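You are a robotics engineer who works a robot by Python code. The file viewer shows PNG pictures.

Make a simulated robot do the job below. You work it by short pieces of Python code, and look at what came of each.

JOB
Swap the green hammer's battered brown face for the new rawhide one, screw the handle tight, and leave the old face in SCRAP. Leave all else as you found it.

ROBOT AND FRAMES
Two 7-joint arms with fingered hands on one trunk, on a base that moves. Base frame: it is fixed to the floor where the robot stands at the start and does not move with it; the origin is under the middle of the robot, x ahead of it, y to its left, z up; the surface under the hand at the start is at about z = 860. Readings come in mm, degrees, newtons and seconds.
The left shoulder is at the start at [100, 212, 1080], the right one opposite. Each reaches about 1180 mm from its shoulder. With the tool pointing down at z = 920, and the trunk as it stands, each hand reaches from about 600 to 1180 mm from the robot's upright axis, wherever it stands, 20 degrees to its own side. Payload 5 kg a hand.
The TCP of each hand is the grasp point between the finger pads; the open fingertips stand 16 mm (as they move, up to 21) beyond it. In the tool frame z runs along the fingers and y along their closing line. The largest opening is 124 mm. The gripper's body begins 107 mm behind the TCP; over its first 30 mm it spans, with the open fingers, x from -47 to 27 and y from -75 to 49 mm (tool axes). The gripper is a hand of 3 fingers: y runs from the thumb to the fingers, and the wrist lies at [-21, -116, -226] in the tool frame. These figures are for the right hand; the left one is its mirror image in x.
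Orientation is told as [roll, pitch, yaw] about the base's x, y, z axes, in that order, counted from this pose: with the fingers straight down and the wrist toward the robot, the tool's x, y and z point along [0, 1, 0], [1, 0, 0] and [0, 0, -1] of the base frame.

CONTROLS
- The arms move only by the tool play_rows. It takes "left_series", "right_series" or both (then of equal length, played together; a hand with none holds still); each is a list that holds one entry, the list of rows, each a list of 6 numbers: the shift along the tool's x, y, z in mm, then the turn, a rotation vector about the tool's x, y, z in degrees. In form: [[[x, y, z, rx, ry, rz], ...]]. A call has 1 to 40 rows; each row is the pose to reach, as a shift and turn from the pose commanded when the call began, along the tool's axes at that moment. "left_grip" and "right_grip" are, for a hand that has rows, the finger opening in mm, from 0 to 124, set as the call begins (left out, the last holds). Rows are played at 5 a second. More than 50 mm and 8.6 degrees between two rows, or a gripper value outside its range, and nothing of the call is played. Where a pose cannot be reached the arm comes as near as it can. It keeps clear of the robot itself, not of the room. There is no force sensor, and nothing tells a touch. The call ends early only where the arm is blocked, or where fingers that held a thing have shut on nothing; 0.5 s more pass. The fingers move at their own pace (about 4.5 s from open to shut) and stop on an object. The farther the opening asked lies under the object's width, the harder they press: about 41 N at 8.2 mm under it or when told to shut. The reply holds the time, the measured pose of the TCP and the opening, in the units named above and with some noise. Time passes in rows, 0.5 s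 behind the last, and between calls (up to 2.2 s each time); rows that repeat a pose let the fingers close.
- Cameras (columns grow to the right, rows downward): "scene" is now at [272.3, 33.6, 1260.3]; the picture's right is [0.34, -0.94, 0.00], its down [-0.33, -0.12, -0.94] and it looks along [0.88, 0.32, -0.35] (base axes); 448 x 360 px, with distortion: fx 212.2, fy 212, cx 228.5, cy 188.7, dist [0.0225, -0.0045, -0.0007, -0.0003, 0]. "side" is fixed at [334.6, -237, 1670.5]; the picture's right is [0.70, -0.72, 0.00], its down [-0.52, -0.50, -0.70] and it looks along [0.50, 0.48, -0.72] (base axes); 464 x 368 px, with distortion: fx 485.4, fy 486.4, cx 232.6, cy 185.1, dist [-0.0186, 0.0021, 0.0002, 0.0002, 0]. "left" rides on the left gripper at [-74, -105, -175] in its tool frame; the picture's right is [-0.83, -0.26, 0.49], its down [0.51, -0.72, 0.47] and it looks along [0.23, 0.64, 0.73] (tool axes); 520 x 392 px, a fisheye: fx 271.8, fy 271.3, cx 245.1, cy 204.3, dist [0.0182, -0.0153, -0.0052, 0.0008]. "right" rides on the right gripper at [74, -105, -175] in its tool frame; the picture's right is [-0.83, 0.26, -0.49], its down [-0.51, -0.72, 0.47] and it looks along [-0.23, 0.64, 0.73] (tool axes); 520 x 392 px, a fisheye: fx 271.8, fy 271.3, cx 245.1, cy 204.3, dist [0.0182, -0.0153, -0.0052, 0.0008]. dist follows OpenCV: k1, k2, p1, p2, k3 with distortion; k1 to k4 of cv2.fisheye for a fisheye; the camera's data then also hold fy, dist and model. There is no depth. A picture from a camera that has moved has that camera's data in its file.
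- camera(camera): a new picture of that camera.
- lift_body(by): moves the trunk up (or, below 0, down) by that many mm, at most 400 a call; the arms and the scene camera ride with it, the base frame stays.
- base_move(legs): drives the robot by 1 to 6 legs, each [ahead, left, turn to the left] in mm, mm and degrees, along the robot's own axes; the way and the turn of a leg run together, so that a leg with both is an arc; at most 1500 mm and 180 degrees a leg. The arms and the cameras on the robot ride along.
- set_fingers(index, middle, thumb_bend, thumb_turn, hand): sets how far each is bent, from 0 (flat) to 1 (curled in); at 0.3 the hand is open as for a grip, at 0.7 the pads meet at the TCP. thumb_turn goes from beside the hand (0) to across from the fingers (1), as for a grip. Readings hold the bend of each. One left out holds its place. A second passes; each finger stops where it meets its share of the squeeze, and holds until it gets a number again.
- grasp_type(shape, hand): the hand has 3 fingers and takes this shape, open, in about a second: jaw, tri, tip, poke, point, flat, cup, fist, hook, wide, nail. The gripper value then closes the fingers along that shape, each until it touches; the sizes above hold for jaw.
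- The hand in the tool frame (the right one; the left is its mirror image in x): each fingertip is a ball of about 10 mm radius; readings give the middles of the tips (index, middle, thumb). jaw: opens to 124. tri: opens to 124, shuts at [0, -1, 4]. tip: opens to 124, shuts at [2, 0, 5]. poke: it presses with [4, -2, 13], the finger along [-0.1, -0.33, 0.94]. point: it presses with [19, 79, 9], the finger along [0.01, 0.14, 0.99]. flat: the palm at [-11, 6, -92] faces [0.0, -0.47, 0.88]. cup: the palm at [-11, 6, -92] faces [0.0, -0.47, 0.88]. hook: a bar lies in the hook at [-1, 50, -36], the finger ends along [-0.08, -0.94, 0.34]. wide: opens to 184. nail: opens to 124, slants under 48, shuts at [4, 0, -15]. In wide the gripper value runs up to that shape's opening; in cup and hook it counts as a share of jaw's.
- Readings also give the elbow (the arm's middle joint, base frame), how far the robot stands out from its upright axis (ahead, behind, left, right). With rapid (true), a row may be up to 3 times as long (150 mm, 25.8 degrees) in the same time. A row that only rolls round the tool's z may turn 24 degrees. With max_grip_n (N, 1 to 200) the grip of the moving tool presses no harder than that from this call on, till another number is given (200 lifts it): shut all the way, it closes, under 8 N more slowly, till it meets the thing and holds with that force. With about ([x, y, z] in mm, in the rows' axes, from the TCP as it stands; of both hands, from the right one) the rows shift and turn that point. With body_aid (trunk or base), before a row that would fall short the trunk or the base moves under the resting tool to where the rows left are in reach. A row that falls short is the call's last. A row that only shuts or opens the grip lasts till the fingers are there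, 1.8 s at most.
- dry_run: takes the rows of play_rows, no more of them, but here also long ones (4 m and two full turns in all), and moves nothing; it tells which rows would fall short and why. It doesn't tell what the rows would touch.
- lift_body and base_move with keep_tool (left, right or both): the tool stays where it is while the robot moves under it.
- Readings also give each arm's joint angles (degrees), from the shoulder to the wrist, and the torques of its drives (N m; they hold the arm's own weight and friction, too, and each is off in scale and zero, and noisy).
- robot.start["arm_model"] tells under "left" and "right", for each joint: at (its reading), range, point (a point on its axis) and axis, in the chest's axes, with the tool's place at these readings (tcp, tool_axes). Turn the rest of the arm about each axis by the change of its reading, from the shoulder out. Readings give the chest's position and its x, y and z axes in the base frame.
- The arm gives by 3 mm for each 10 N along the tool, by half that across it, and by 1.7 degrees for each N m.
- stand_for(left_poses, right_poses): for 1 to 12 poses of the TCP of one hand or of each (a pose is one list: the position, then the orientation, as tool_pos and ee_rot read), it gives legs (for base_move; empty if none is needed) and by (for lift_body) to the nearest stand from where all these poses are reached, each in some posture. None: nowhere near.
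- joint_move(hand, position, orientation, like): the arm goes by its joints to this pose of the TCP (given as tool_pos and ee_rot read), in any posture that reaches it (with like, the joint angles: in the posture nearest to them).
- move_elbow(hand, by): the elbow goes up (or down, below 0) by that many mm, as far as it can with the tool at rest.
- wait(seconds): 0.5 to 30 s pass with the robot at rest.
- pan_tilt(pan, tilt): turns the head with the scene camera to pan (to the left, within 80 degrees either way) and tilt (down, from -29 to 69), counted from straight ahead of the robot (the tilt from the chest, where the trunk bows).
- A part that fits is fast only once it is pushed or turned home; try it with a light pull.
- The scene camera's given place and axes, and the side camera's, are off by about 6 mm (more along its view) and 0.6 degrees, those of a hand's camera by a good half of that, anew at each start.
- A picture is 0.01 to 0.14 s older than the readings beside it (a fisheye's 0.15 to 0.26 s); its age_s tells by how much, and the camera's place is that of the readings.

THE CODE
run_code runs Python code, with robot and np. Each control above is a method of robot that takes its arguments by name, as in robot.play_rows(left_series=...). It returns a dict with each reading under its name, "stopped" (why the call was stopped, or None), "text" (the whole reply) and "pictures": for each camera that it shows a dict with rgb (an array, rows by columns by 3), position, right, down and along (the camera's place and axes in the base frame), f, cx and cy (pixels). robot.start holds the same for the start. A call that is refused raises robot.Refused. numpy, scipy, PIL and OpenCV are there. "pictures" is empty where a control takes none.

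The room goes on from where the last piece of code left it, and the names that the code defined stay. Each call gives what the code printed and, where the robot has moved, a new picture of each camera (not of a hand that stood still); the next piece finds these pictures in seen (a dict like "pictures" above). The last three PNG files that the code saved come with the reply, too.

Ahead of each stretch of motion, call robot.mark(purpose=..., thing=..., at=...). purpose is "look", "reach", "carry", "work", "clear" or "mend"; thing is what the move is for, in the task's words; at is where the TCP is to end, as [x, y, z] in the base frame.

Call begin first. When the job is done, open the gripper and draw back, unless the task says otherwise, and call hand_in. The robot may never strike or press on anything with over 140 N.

Request:
begin()

```text
The code runs in /workdir/runs/start0.
time_s: 0.0
left_tool_pos: [691.8, 516.1, 1078.8]
left_ee_rot: [0.0, 0.0, 0.0]
left_width: 123.6
left_shape: jaw
left_bend: [0.3, 0.3, 0.3, 0.97]
left_fingertips: [[-9.1, 71.7, 4.3], [16.3, 70.9, 5.3], [-0.6, -72.3, 2.0]]
left_joint angles: [90.1, 65.6, -11.2, 104.9, 68.8, -102.0, 18.6]
left_joint torques: [28.69, 20.21, 15.18, 4.48, -0.4, 1.38, 0.22]
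left_elbow: [285.9, 646.4, 987.3]
right_tool_pos: [658.8, -216.4, 1075.9]
right_ee_rot: [0.0, 0.0, 0.0]
right_width: 123.9
right_shape: jaw
right_bend: [0.3, 0.3, 0.3, 0.97]
right_fingertips: [[9.9, 70.6, 4.3], [-15.4, 72.1, 5.6], [0.3, -72.1, 2.1]]
right_joint angles: [112.6, 50.1, -40.3, 124.1, -112.6, 111.0, -124.1]
right_joint torques: [34.46, 4.39, 11.78, -2.96, -0.97, -0.97, -0.02]
right_elbow: [421.4, -565.4, 1026.7]
trunk travel left (down, up): [-268.0, 295.0]
robot x, y, heading: [2.8, 3.2, 0.2]
stands out: [787.0, 298.0, 734.0, 658.0]
chest position: [83.0, 0.1, 1092.6]
chest axes: [[0.804, 0.0, -0.5946], [0.0, 1.0, 0.0], [0.5946, 0.0, 0.804]]
head pan, tilt: [20.0, 20.4]
at 0 s; pictures: scene, right, left, side
```

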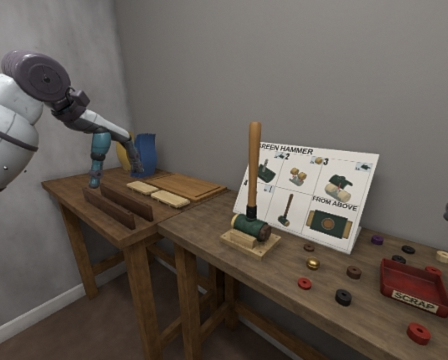

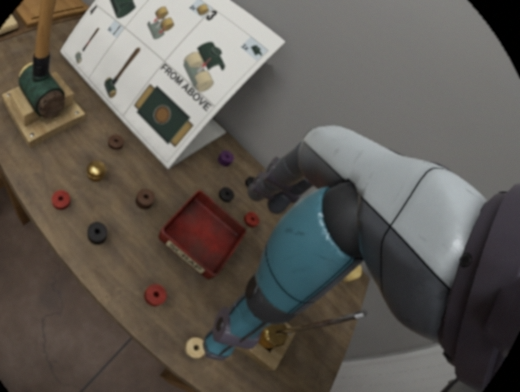

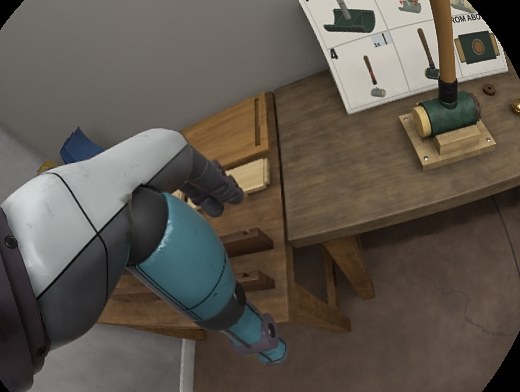

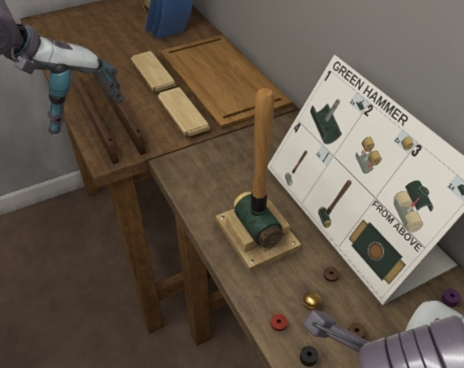

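```python
from PIL import Image
import cv2, json
S=robot.start
print(S.keys())
print(S['arm_model'])
def up(p,name,box=None,k=3):
    im=Image.fromarray(p['rgb'] if isinstance(p,dict) else p)
    if box: im=im.crop(box)
    im=im.resize((int(im.width*k),int(im.height*k)),Image.BICUBIC); im.save(name)
P=S['pictures']
for c in P: print(c,{k:v for k,v in P[c].items() if k!='rgb'})
up(P['side'],'a.png',(200,40,464,320),4)
up(P['right'],'b.png',(0,0,400,392),3)
up(P['left'],'c.png',(290,0,520,190),5)
```

```text
dict_keys(['stopped', 'text', 'time_s', 'left_tool_pos', 'left_ee_rot', 'left_width', 'left_shape', 'left_bend', 'left_fingertips', 'left_joint angles', 'left_joint torques', 'left_elbow', 'right_tool_pos', 'right_ee_rot', 'right_width', 'right_shape', 'right_bend', 'right_fingertips', 'right_joint angles', 'right_joint torques', 'right_elbow', 'trunk travel left (down, up)', 'robot x, y, heading', 'stands out', 'chest position', 'chest axes', 'head pan, tilt', 'pictures', 'arm_model'])
{'left': {'at': [90.08, 65.6, -11.24, 104.93, 68.77, -102.02, 18.63], 'range': [[-66.0, 170.0], [-23.0, 147.0], [-147.0, 147.0], [2.0, 144.0], [-164.0, 164.0], [-115.0, 115.0], [-172.0, 172.0]], 'point': [[20.0, 127.9, 0.0], [20.0, 211.7, 0.0], [79.3, 342.4, 0.1], [223.9, 644.5, 35.5], [248.9, 631.2, 178.5], [268.0, 537.4, 463.2], [320.7, 537.4, 447.5]], 'axis': [[0.0, -1.0, 0.0], [-0.0014, 0.0, 1.0], [-0.413, -0.9107, -0.0006], [0.8935, -0.4051, -0.1936], [-0.0637, 0.3124, -0.9478], [-0.0908, -0.9476, -0.3062], [-0.9588, 0.0, 0.2842]], 'slides': [False, False, False, False, False, False, False], 'tcp': [495.2, 516.1, 350.7], 'tool_axes': [[-0.0001, 1.0, -0.0001], [0.804, 0.0001, 0.5946], [0.5946, -0.0001, -0.804]]}, 'right': {'at': [112.58, 50.11, -40.26, 124.06, -112.61, 110.99, -124.11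], 'range': [[-66.0, 170.0], [-23.0, 147.0], [-147.0, 147.0], [2.0, 144.0], [-164.0, 164.0], [-115.0, 115.0], [-172.0, 172.0]], 'point': [[20.0, -128.0, 0.0], [20.0, -211.7, 0.0], [105.0, -321.9, 35.3], [309.2, -563.9, 149.9], [302.6, -469.2, 260.6], [244.0, -237.0, 441.8], [296.7, -237.0, 426.2]], 'axis': [[0.0, -1.0, 0.0], [0.384, 0.0, -0.9233], [0.5921, -0.7673, 0.2463], [-0.7888, -0.4894, 0.3719], [-0.1951, 0.7731, 0.6036], [-0.2349, 0.5607, -0.794], [0.9589, 0.0, -0.2837]], 'slides': [False, False, False, False, False, False, False], 'tcp': [471.2, -215.7, 329.5], 'tool_axes': [[0.0, 1.0, -0.0002], [0.8036, 0.0001, 0.5951], [0.5951, -0.0001, -0.8036]]}}
scene {'position': array([ 272.3,   33.6, 1260.3]), 'right': array([ 0.3413, -0.94  ,  0.    ]), 'down': array([-0.3279, -0.1191, -0.9372]), 'along': array([ 0.8809,  0.3199, -0.3488]), 'f': 212.2, 'cx': 228.5, 'cy': 188.7, 'fy': 212.0, 'dist': array([ 0.0225, -0.0045, -0.0007, -0.0003,  0.    ]), 'model': 'radial', 'age_s': 0.026}
right {'position': array([ 554.9, -141.4, 1251.8]), 'right': array([ 0.2629, -0.8301,  0.4917]), 'down': array([-0.721 , -0.5077, -0.4716]), 'along': array([ 0.6412, -0.2305, -0.7319]), 'f': 271.8, 'cx': 245.1, 'cy': 204.3, 'fy': 271.3, 'dist': array([ 0.0182, -0.0153, -0.0052,  0.0008]), 'model': 'fisheye', 'age_s': 0.233}
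left {'position': array([ 585.4,  442.4, 1253.6]), 'right': array([-0.2624, -0.8303, -0.4916]), 'down': array([-0.7216,  0.5071, -0.4713]), 'along': array([ 0.6406,  0.2311, -0.7323]), 'f': 271.8, 'cx': 245.1, 'cy': 204.3, 'fy': 271.3, 'dist': array([ 0.0182, -0.0153, -0.0052,  0.0008]), 'model': 'fisheye', 'age_s': 0.238}
side {'position': array([ 334.6, -237. , 1670.5]), 'right': array([ 0.6958, -0.7182,  0.    ]), 'down': array([-0.5154, -0.4993, -0.6965]), 'along': array([ 0.5002,  0.4846, -0.7176]), 'f': 485.4, 'cx': 232.6, 'cy': 185.1, 'fy': 486.4, 'dist': array([-0.0186,  0.0021,  0.0002,  0.0002,  0.    ]), 'model': 'radial', 'age_s': 0.045}
at 0 s; pictures: a.png, b.png, c.png
```

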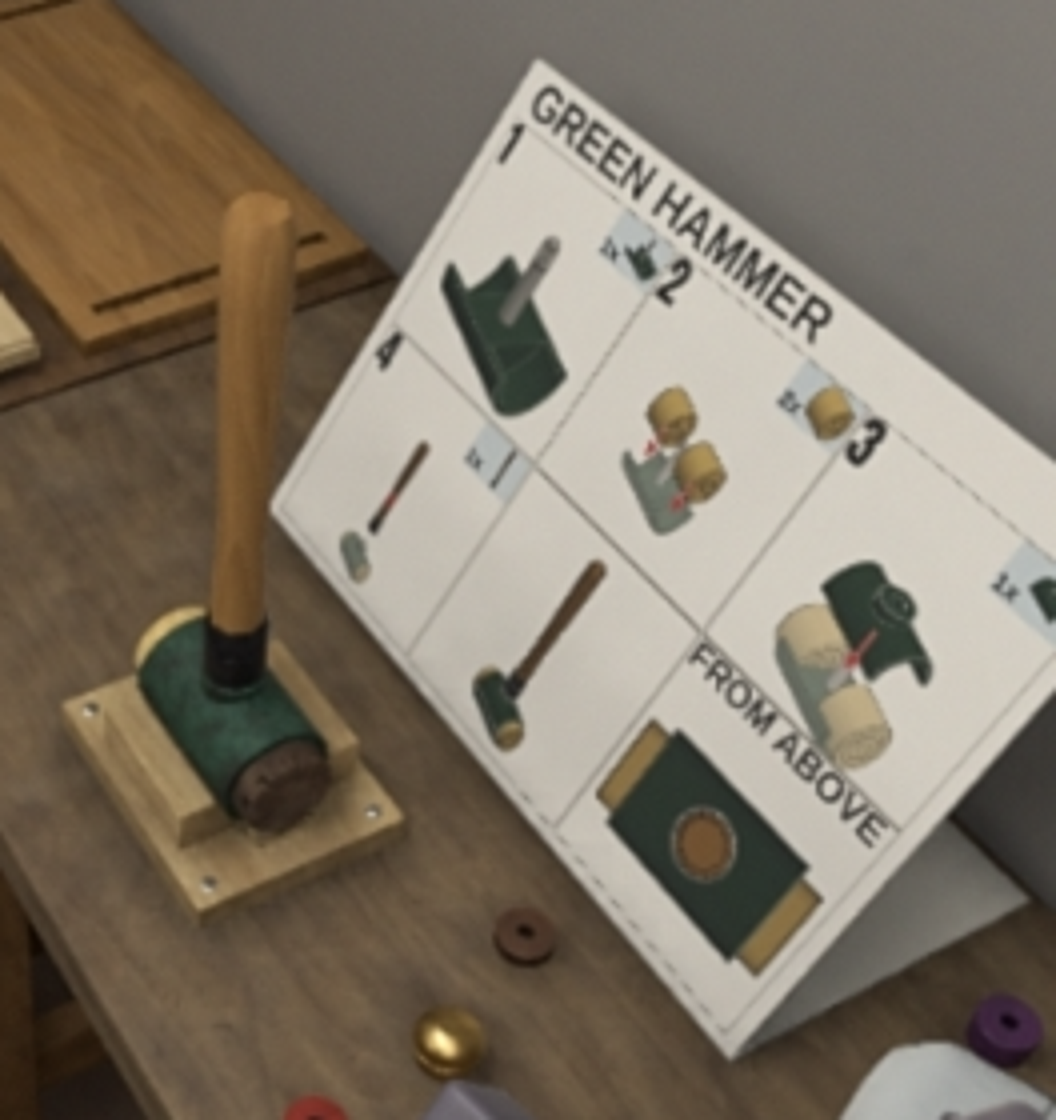

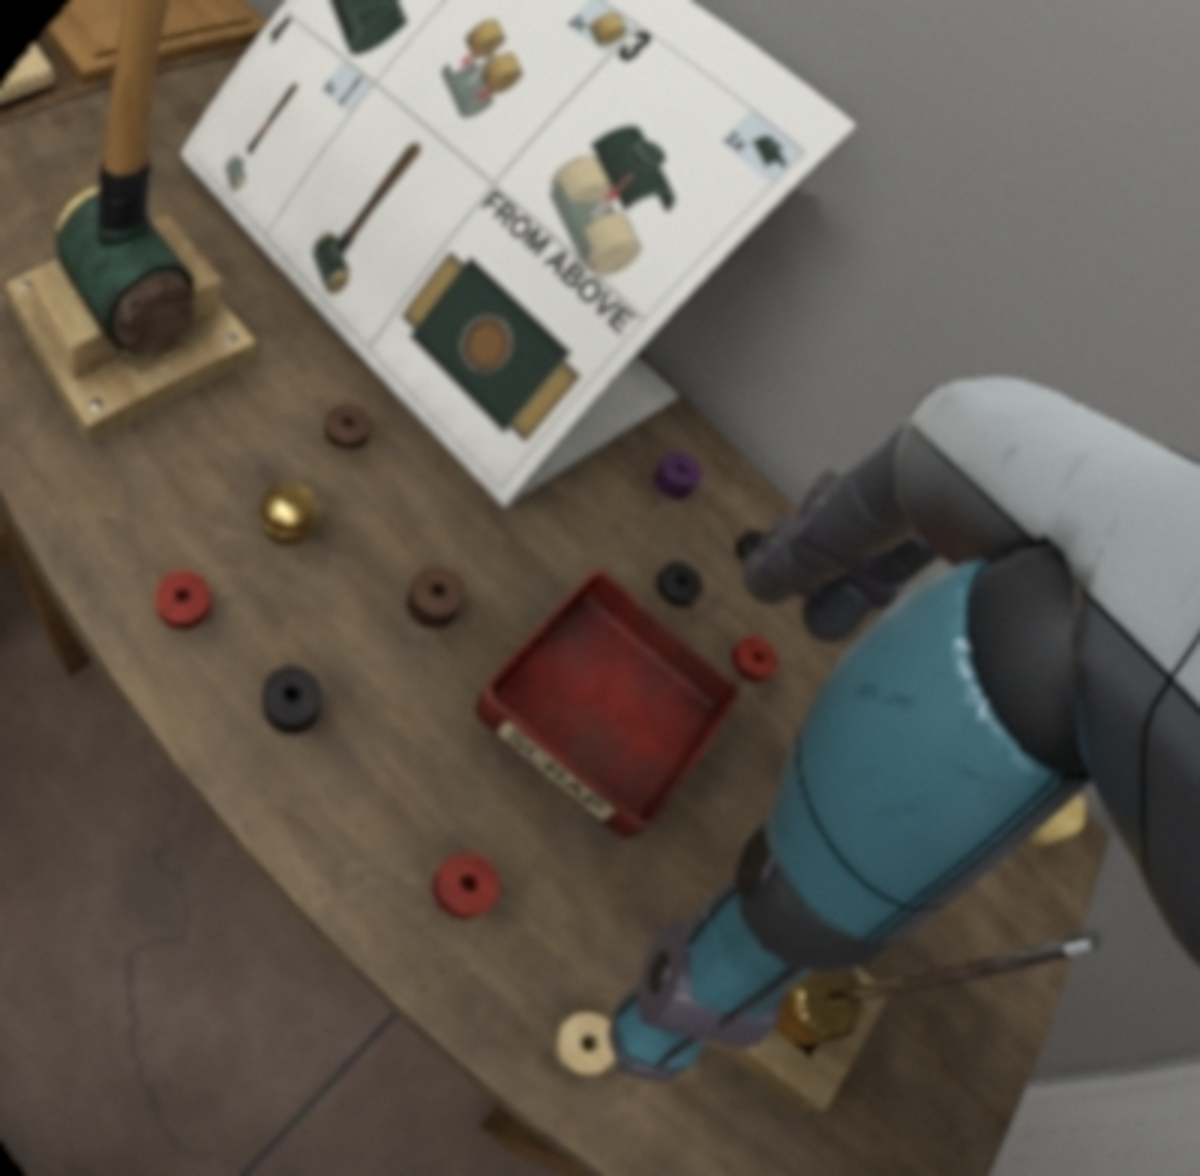

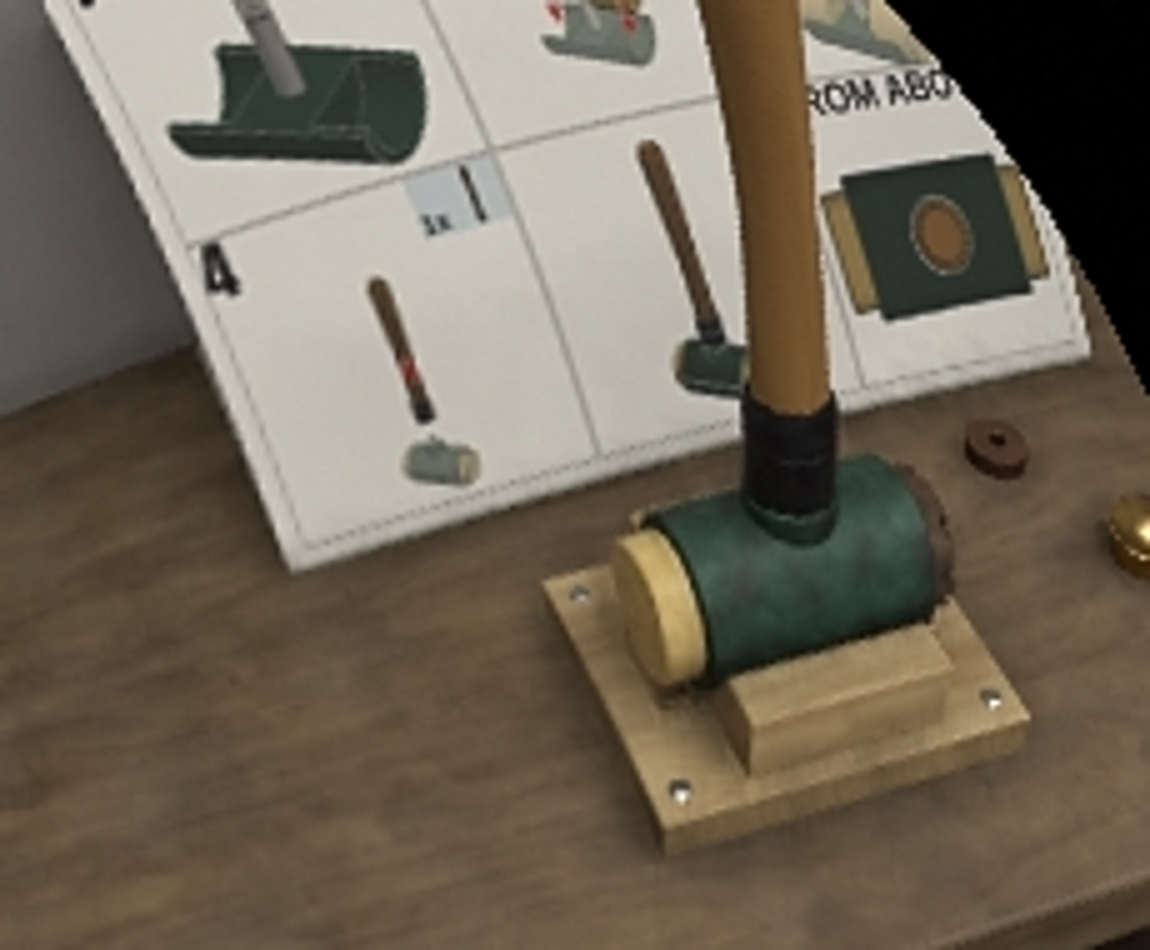

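```python
from scipy.spatial.transform import Rotation as Rot
from scipy.optimize import least_squares
np.set_printoptions(precision=1,suppress=True)
def Kof(p): return np.array([[p['f'],0,p['cx']],[0,p['fy'],p['cy']],[0,0,1.]])
def Rc(p): return np.stack([p['right'],p['down'],p['along']],1)
def ray(p,uv):
    a=np.array(uv,float).reshape(-1,1,2)
    if p['model']=='fisheye': n=cv2.fisheye.undistortPoints(a,Kof(p),np.array(p['dist']))
    else: n=cv2.undistortPoints(a,Kof(p),np.array(p['dist']))
    n=n.reshape(-1,2); d=np.c_[n,np.ones(len(n))]@Rc(p).T
    d/=np.linalg.norm(d,axis=1,keepdims=True)
    return d[0] if np.ndim(uv)==1 else d
def proj(p,X):
    Y=(np.array(X,float).reshape(-1,3)-p['position'])@Rc(p)
    if p['model']=='fisheye': u,_=cv2.fisheye.projectPoints(Y.reshape(-1,1,3),np.zeros(3),np.zeros(3),Kof(p),np.array(p['dist']))
    else: u,_=cv2.projectPoints(Y.reshape(-1,1,3),np.zeros(3),np.zeros(3),Kof(p),np.array(p['dist']))
    u=u.reshape(-1,2); return u[0] if np.ndim(X)==1 else u
def onz(p,uv,z):
    d=ray(p,uv); return p['position']+d*(z-p['position'][2])/d[2]
def tri(*obs):
    A=np.zeros((3,3));b=np.zeros(3)
    for p,uv in obs:
        d=ray(p,uv);M=np.eye(3)-np.outer(d,d);A+=M;b+=M@p['position']
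    X=np.linalg.solve(A,b)
    return X,[round(float(np.linalg.norm(np.cross(X-p['position'],ray(p,uv)))),1) for p,uv in obs]
def avg(cam,n=8):
    ps=[robot.camera(camera=cam)['pictures'][cam] for i in range(n)]
    p=dict(ps[0]); p['rgbf']=np.mean([q['rgb'].astype(np.float32) for q in ps],0); p['rgb']=np.clip(p['rgbf']+.5,0,255).astype(np.uint8)
    for k in ['position','right','down','along']: p[k]=np.mean([q[k] for q in ps],0)
    return p
A0={c:avg(c,6) for c in ['scene','side','left','right']}
robot.mark(purpose='look',thing='new rawhide face',at=list(S['right_tool_pos']))
r=robot.pan_tilt(pan=-25,tilt=30)
print(r['text'])
A1=avg('scene',6)
up(A1,'a.png',None,3)
```

```text
time_s: 1.5
left_tool_pos: [691.8, 516.1, 1078.8]
left_ee_rot: [0.0, 0.0, 0.0]
left_width: 123.6
left_shape: jaw
left_bend: [0.3, 0.3, 0.3, 0.97]
left_fingertips: [[-9.1, 71.7, 4.3], [16.3, 70.9, 5.3], [-0.6, -72.3, 2.0]]
left_joint angles: [90.1, 65.6, -11.2, 104.9, 68.8, -102.0, 18.6]
left_joint torques: [29.49, 20.44, 15.01, 3.35, -0.33, 1.48, 0.25]
left_elbow: [285.9, 646.4, 987.3]
right_tool_pos: [658.7, -216.4, 1075.9]
right_ee_rot: [0.0, 0.0, 0.0]
right_width: 123.9
right_shape: jaw
right_bend: [0.3, 0.3, 0.3, 0.97]
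right_fingertips: [[9.9, 70.6, 4.3], [-15.4, 72.1, 5.6], [0.3, -72.1, 2.1]]
right_joint angles: [112.6, 50.1, -40.3, 124.1, -112.6, 111.0, -124.1]
right_joint torques: [34.31, 4.31, 11.84, -3.16, -1.04, -0.99, -0.02]
right_elbow: [421.4, -565.4, 1026.7]
trunk travel left (down, up): [-268.0, 295.0]
robot x, y, heading: [2.8, 3.2, 0.2]
stands out: [787.0, 298.0, 734.0, 658.0]
chest position: [82.9, 0.1, 1092.6]
chest axes: [[0.8041, 0.0, -0.5946], [0.0, 1.0, 0.0], [0.5946, 0.0, 0.8041]]
head pan, tilt: [-24.9, 30.1]
at 2 s; pictures: scene, side, a.png
```

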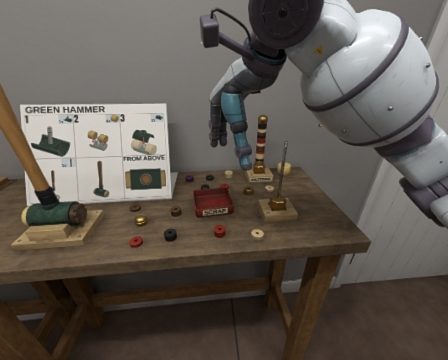

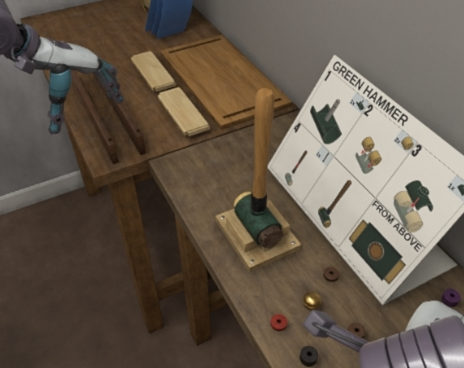

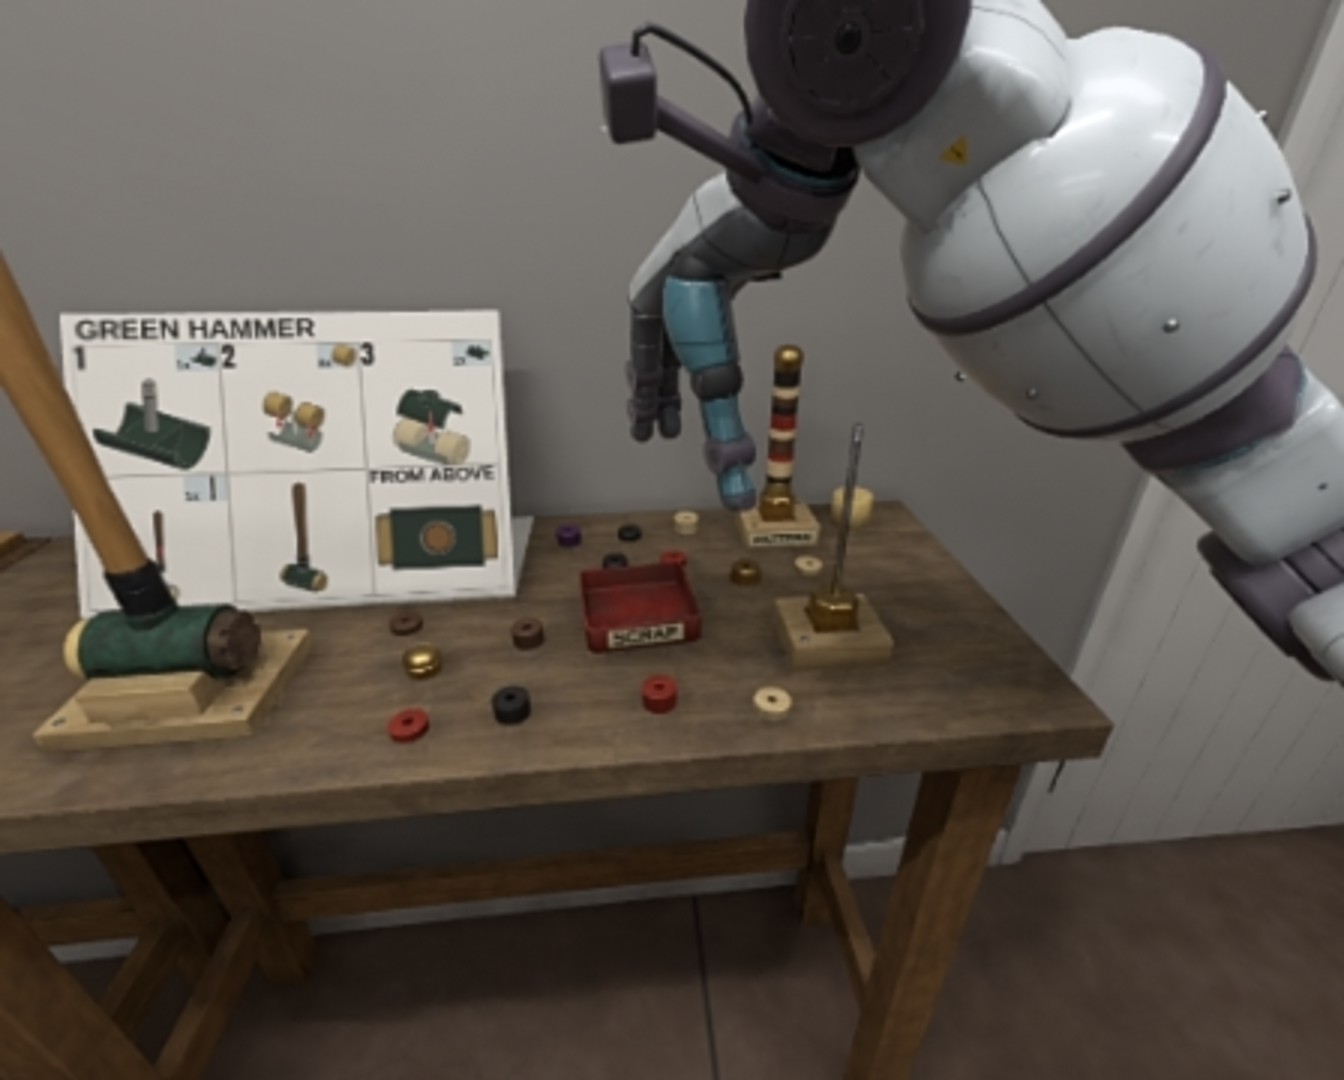

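```python
from PIL import ImageDraw
def grid(p,name,box,k=8,step=10,pts=None,lines=None,gamma=1.0):
    src=p.get('rgbf',p['rgb']).astype(np.float32)
    src=255*(np.clip(src,0,255)/255)**gamma
    x0,y0,x1,y1=box
    M=np.array([[k,0,-x0*k],[0,k,-y0*k]],float)
    im=cv2.warpAffine(src,M,(int((x1-x0)*k),int((y1-y0)*k)),flags=cv2.INTER_CUBIC)
    im=Image.fromarray(np.clip(im,0,255).astype(np.uint8)); d=ImageDraw.Draw(im)
    if step:
        for x in range(int(np.ceil(x0/step))*step,x1,step):
            d.line([((x-x0)*k,0),((x-x0)*k,8)],fill=(255,255,0)); d.text(((x-x0)*k+2,8),str(x),fill=(255,255,0))
        for y in range(int(np.ceil(y0/step))*step,y1,step):
            d.line([(0,(y-y0)*k),(8,(y-y0)*k)],fill=(255,255,0)); d.text((10,(y-y0)*k-4),str(y),fill=(255,255,0))
    if pts is not None:
        for X in pts:
            u=(proj(p,X)-[x0,y0])*k; d.ellipse([u[0]-3,u[1]-3,u[0]+3,u[1]+3],outline=(255,0,255))
    if lines is not None:
        for L in lines:
            u=(proj(p,np.array(L))-[x0,y0])*k; d.line([tuple(a) for a in u],fill=(0,255,255),width=1)
    im.save(name)
grid(A1,'a.png',(180,105,320,245),8)
grid(A0['side'],'b.png',(205,170,315,280),10)
grid(A0['left'],'c.png',(390,70,500,180),10)
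print(A1['position'],A1['along'])
```

```text
[ 266.3  -40.2 1243.9] [ 0.8 -0.4 -0.5]
at 2 s; pictures: a.png, b.png, c.png
```

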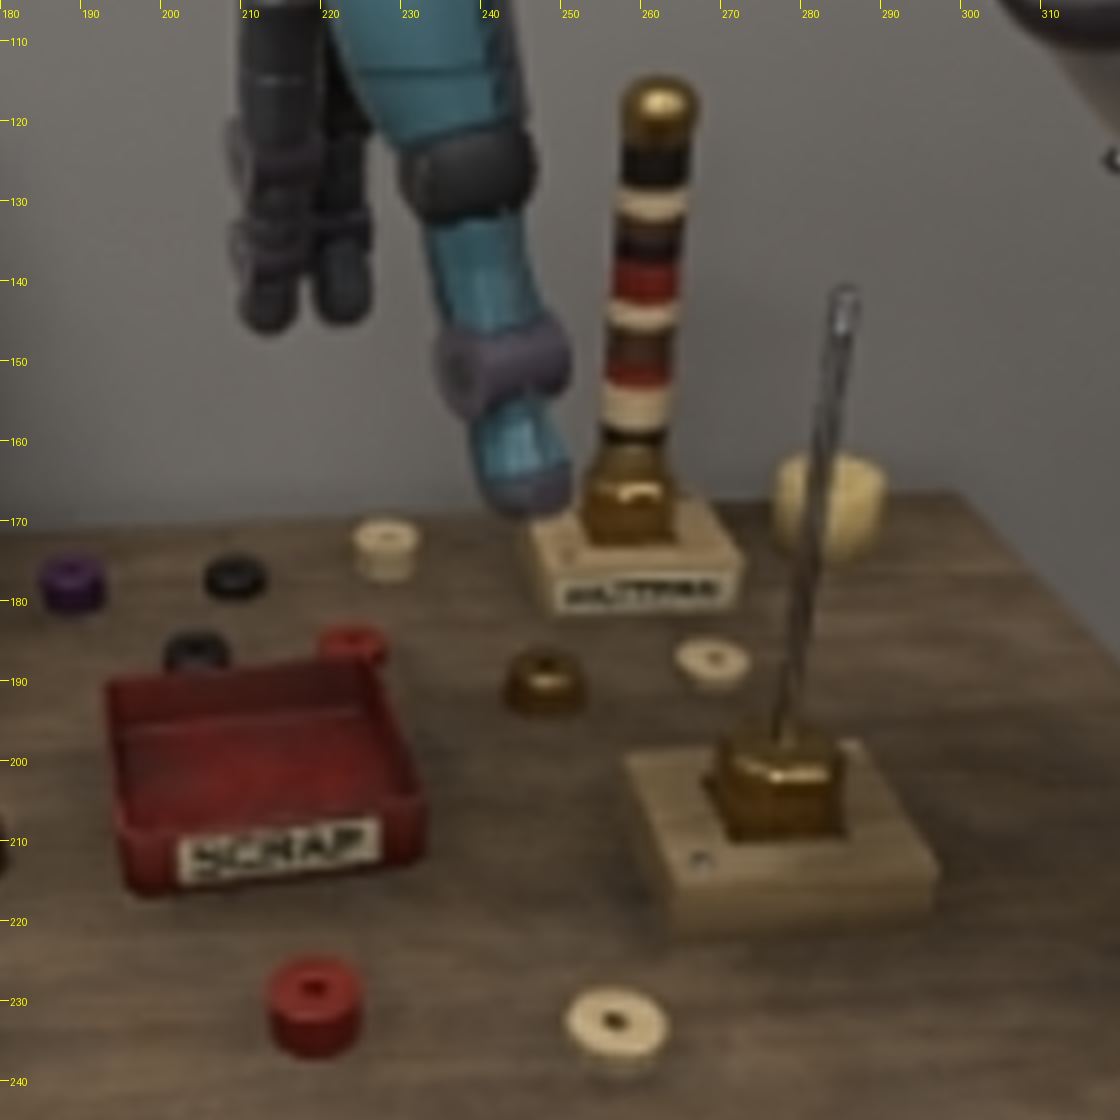

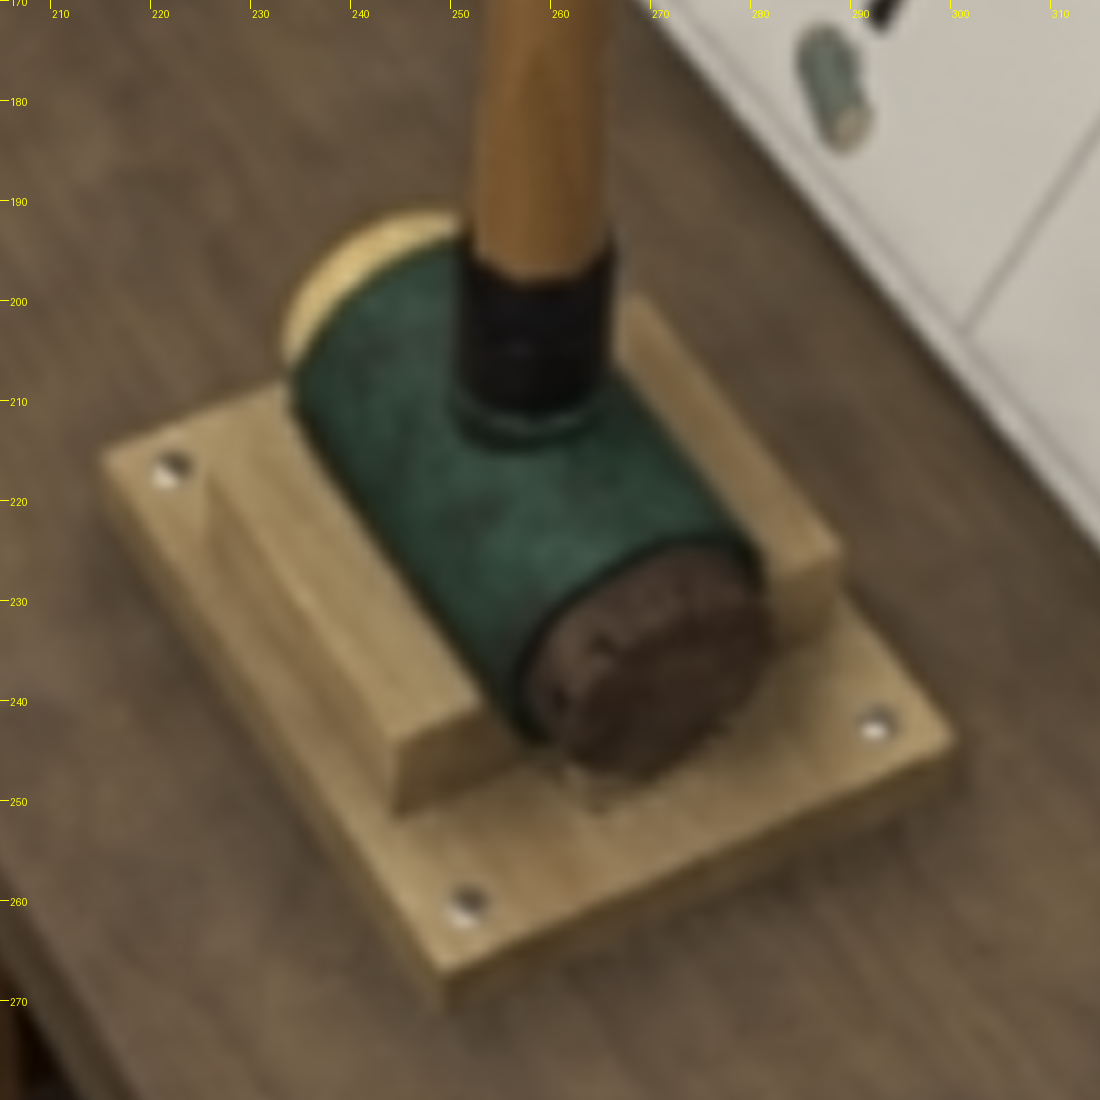

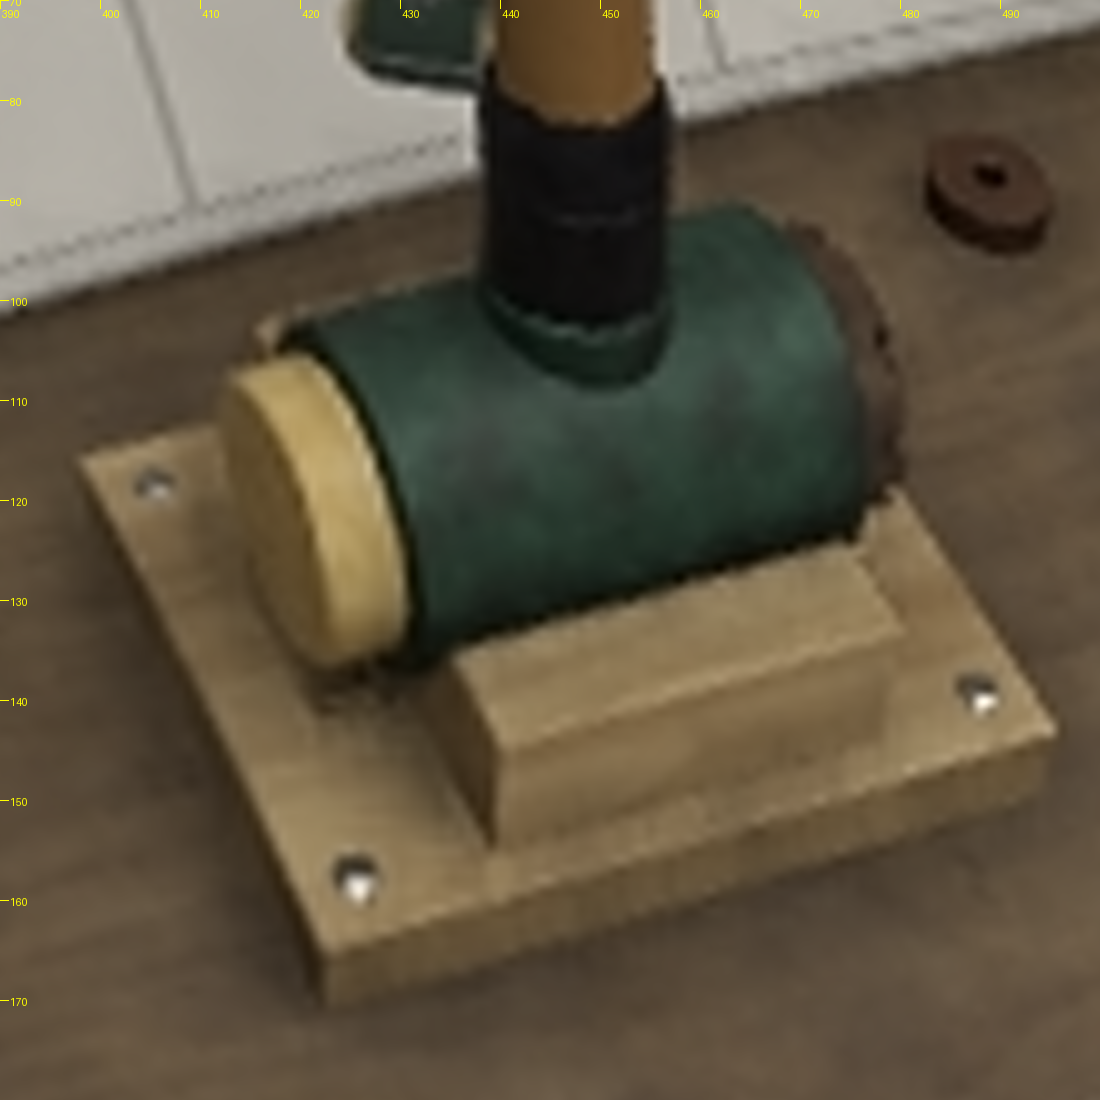

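```python
grid(A0['right'],'a.png',(0,40,110,150),10)
grid(A0['scene'],'b.png',(205,115,330,270),8)
grid(A0['side'],'c.png',(235,80,300,190),10)
```

```text
at 2 s; pictures: a.png, b.png, c.png
```

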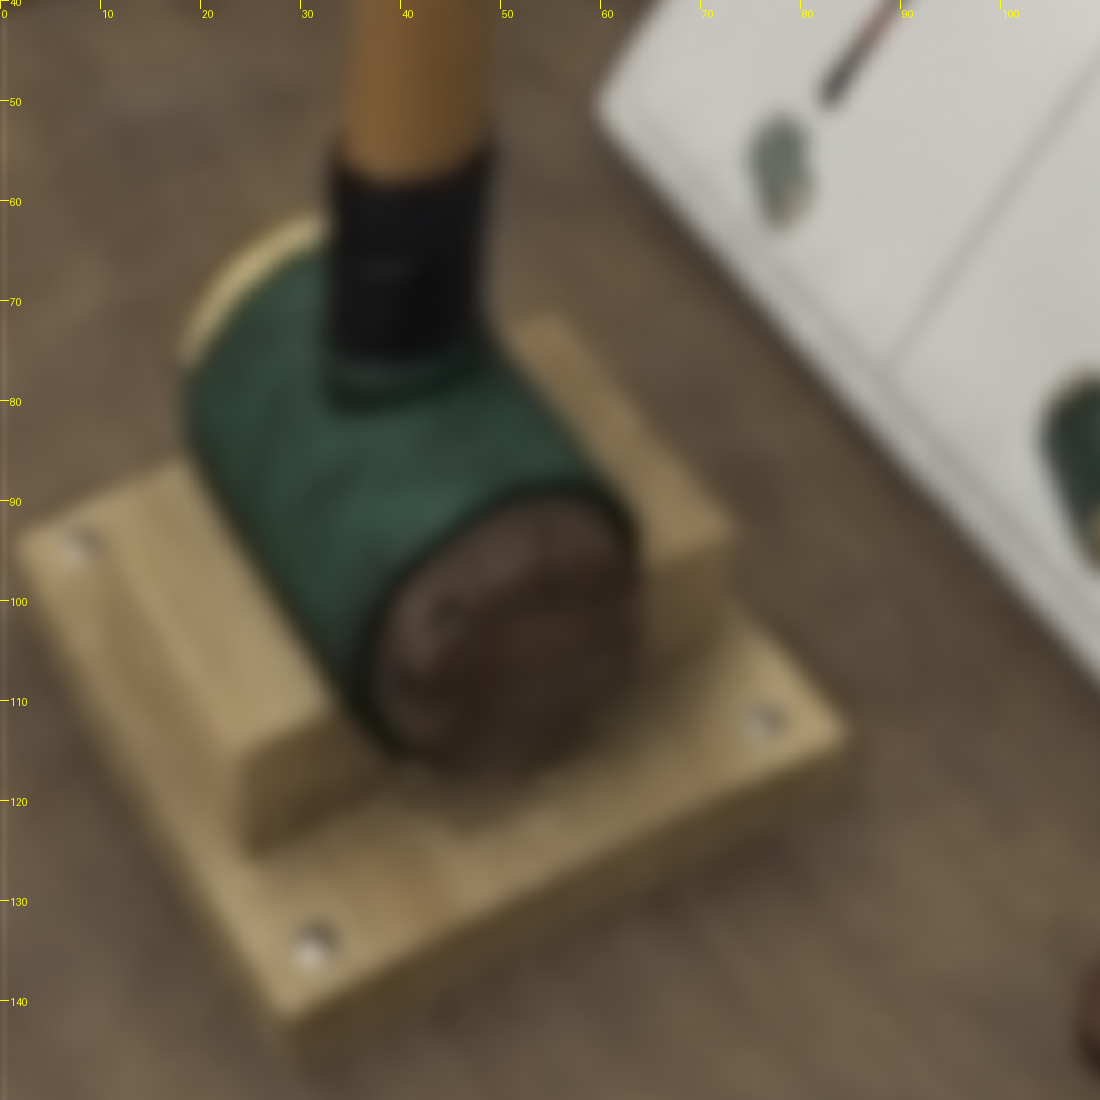

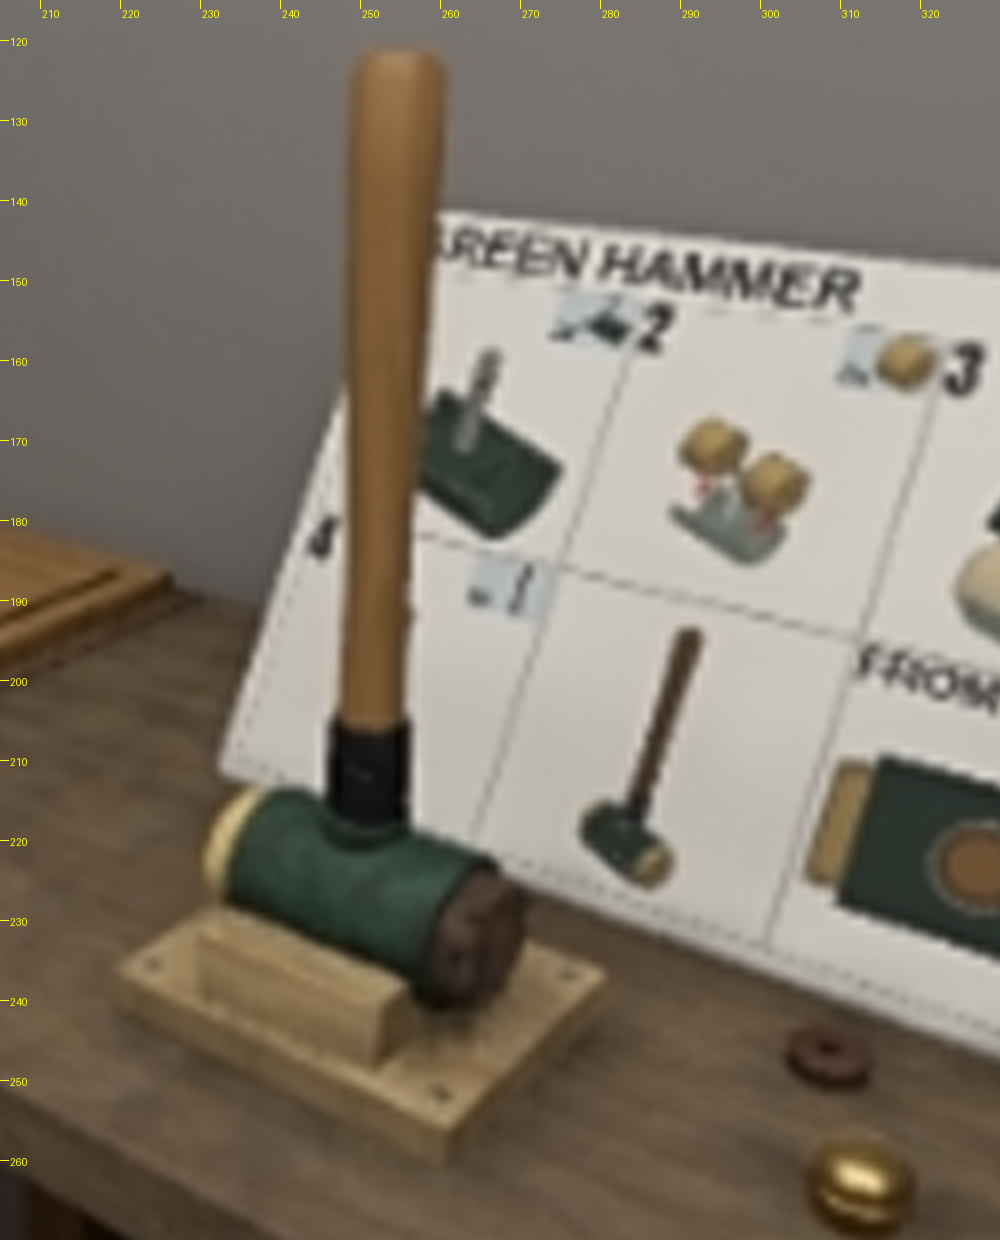

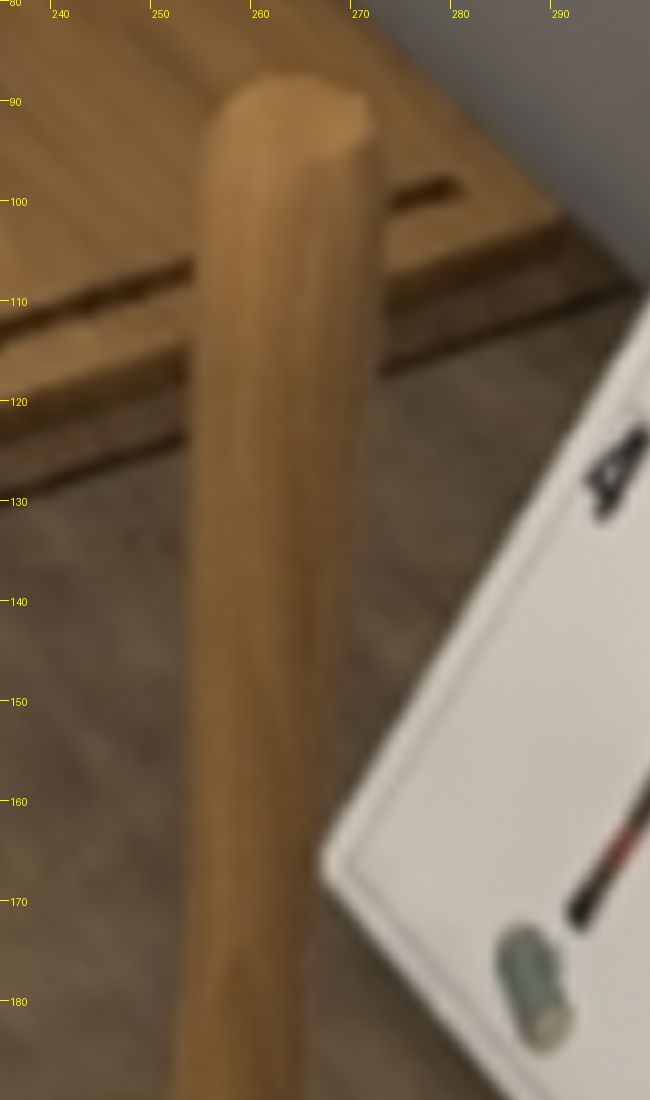

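```python
grid(A1,'a.png',(0,165,120,260),10)
grid(A0['side'],'b.png',(300,85,400,185),11)
grid(A0['side'],'c.png',(340,165,464,295),9)
```

```text
at 2 s; pictures: a.png, b.png, c.png
```

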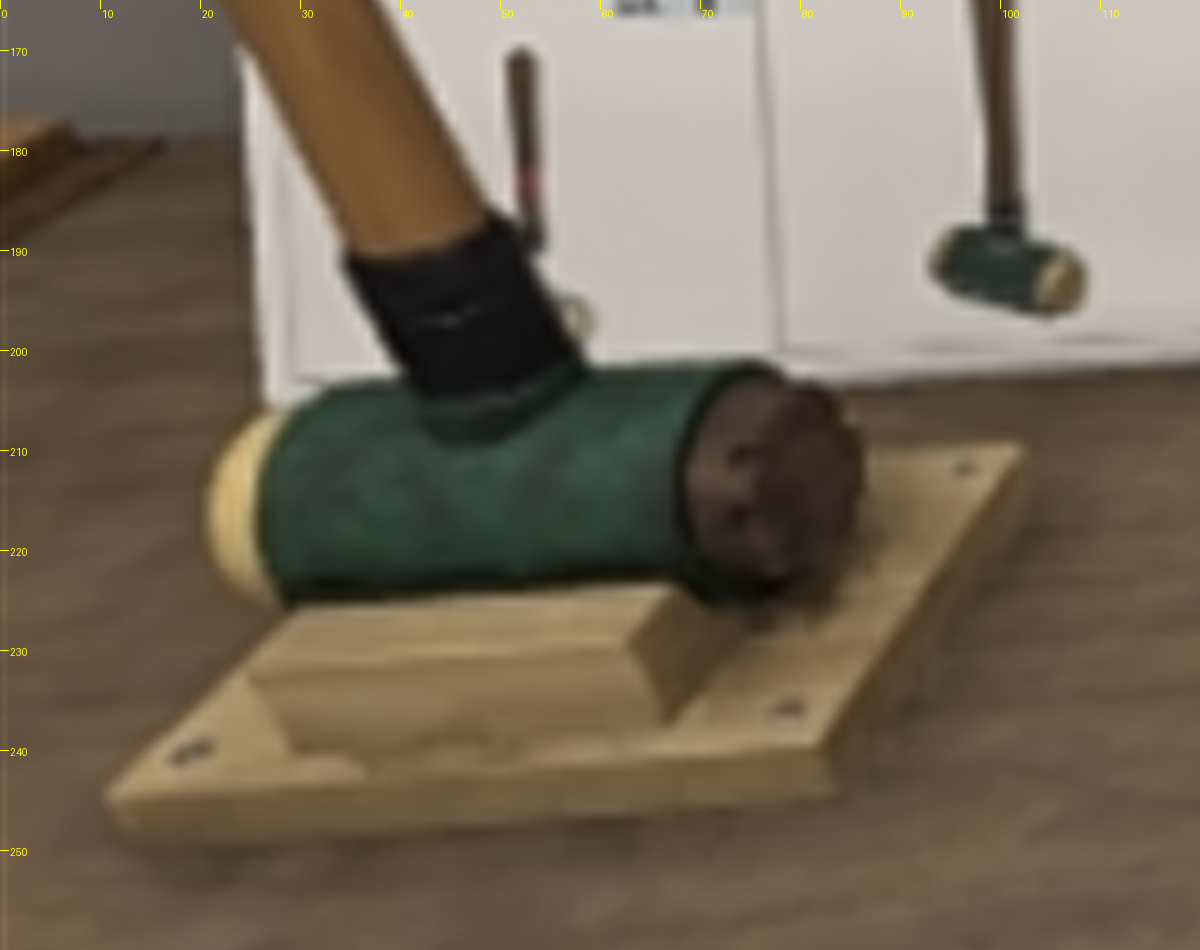

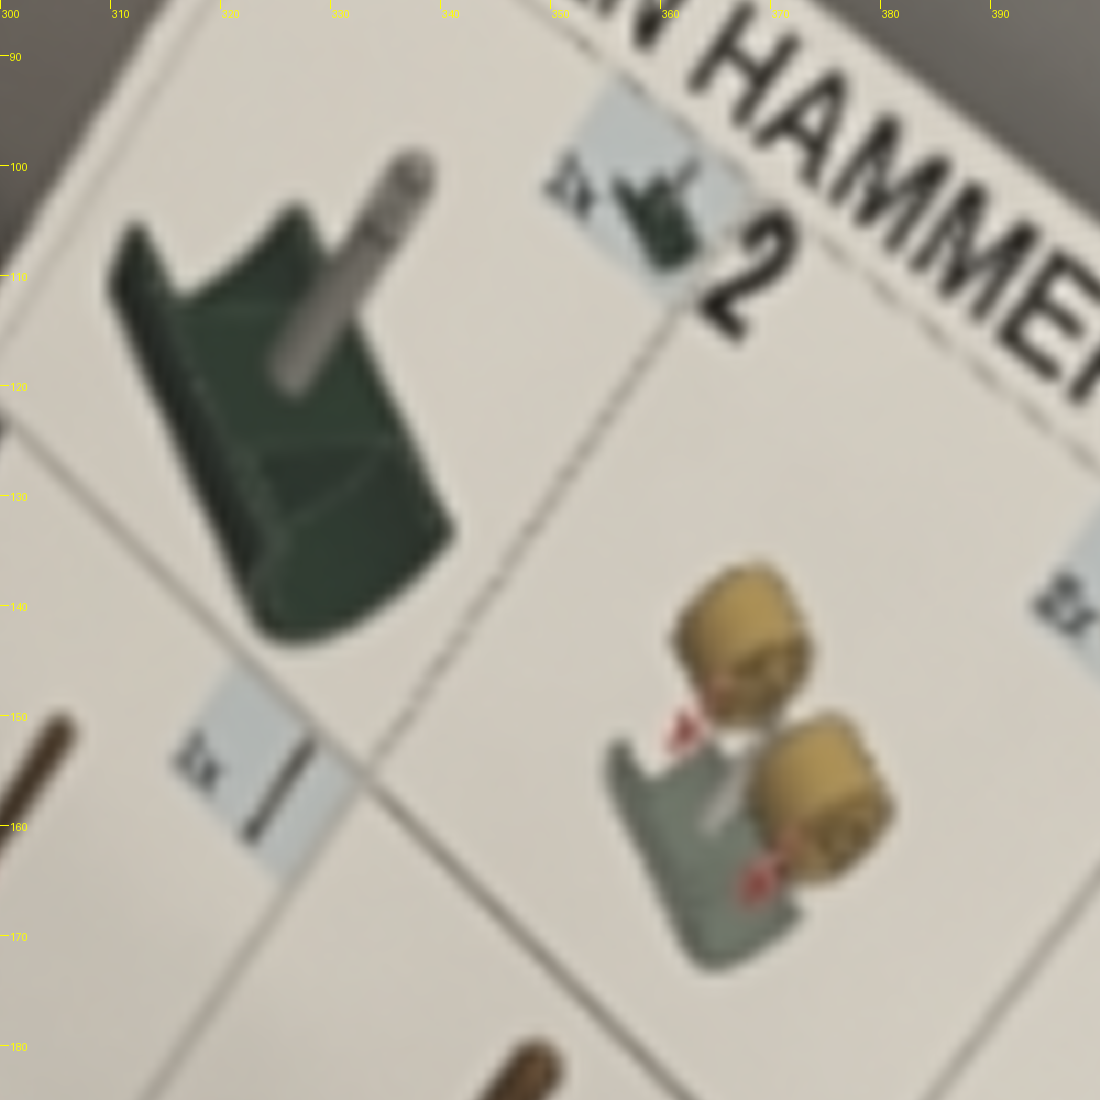

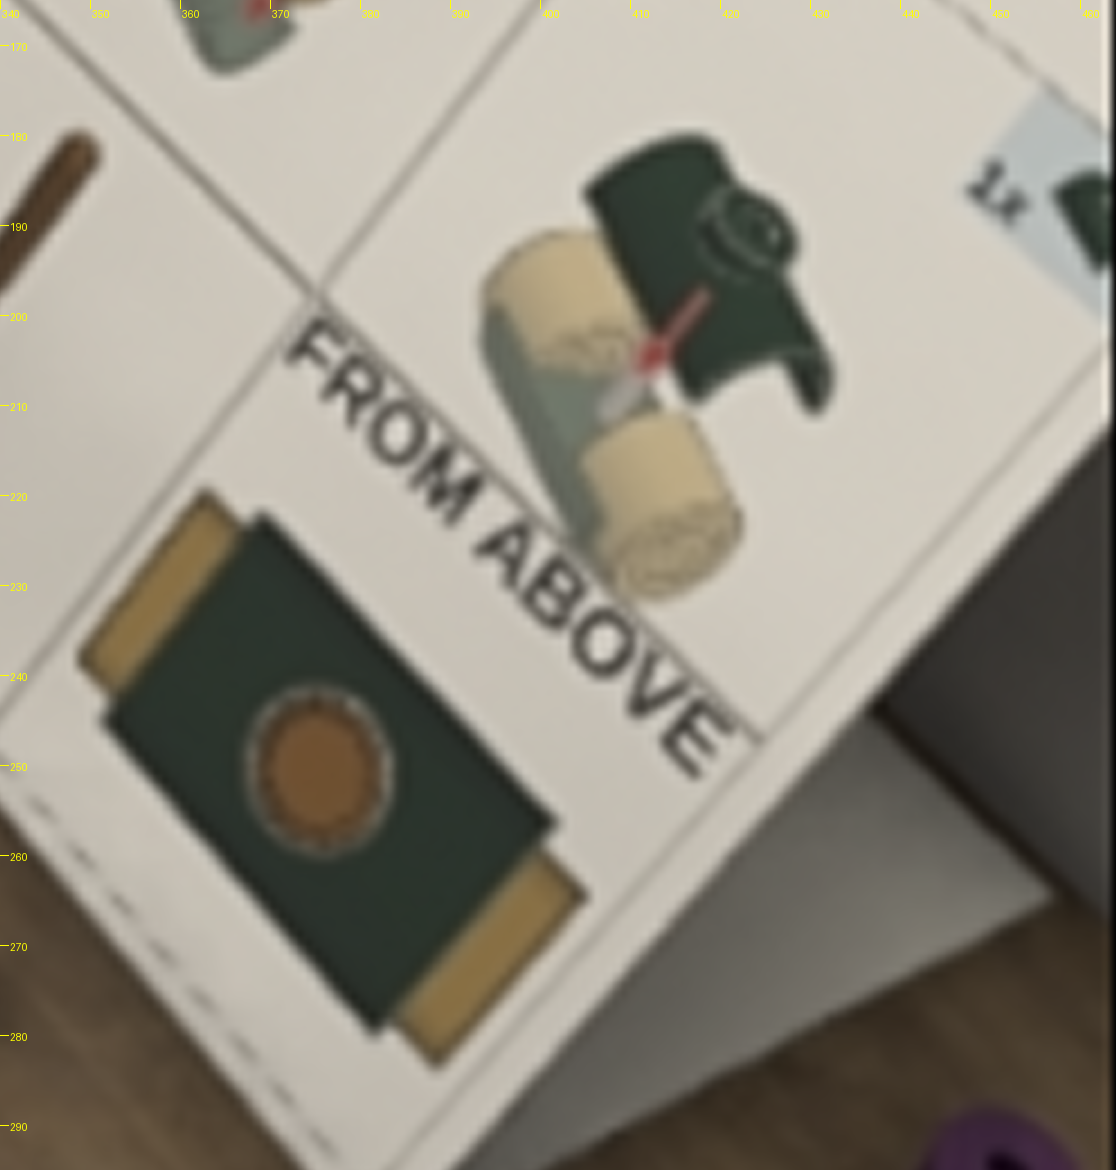

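```python
grid(A0['side'],'a.png',(260,250,464,368),6)
grid(A0['right'],'b.png',(40,120,280,370),5)
grid(A0['scene'],'c.png',(285,220,448,350),7)
```

```text
at 2 s; pictures: a.png, b.png, c.png
```

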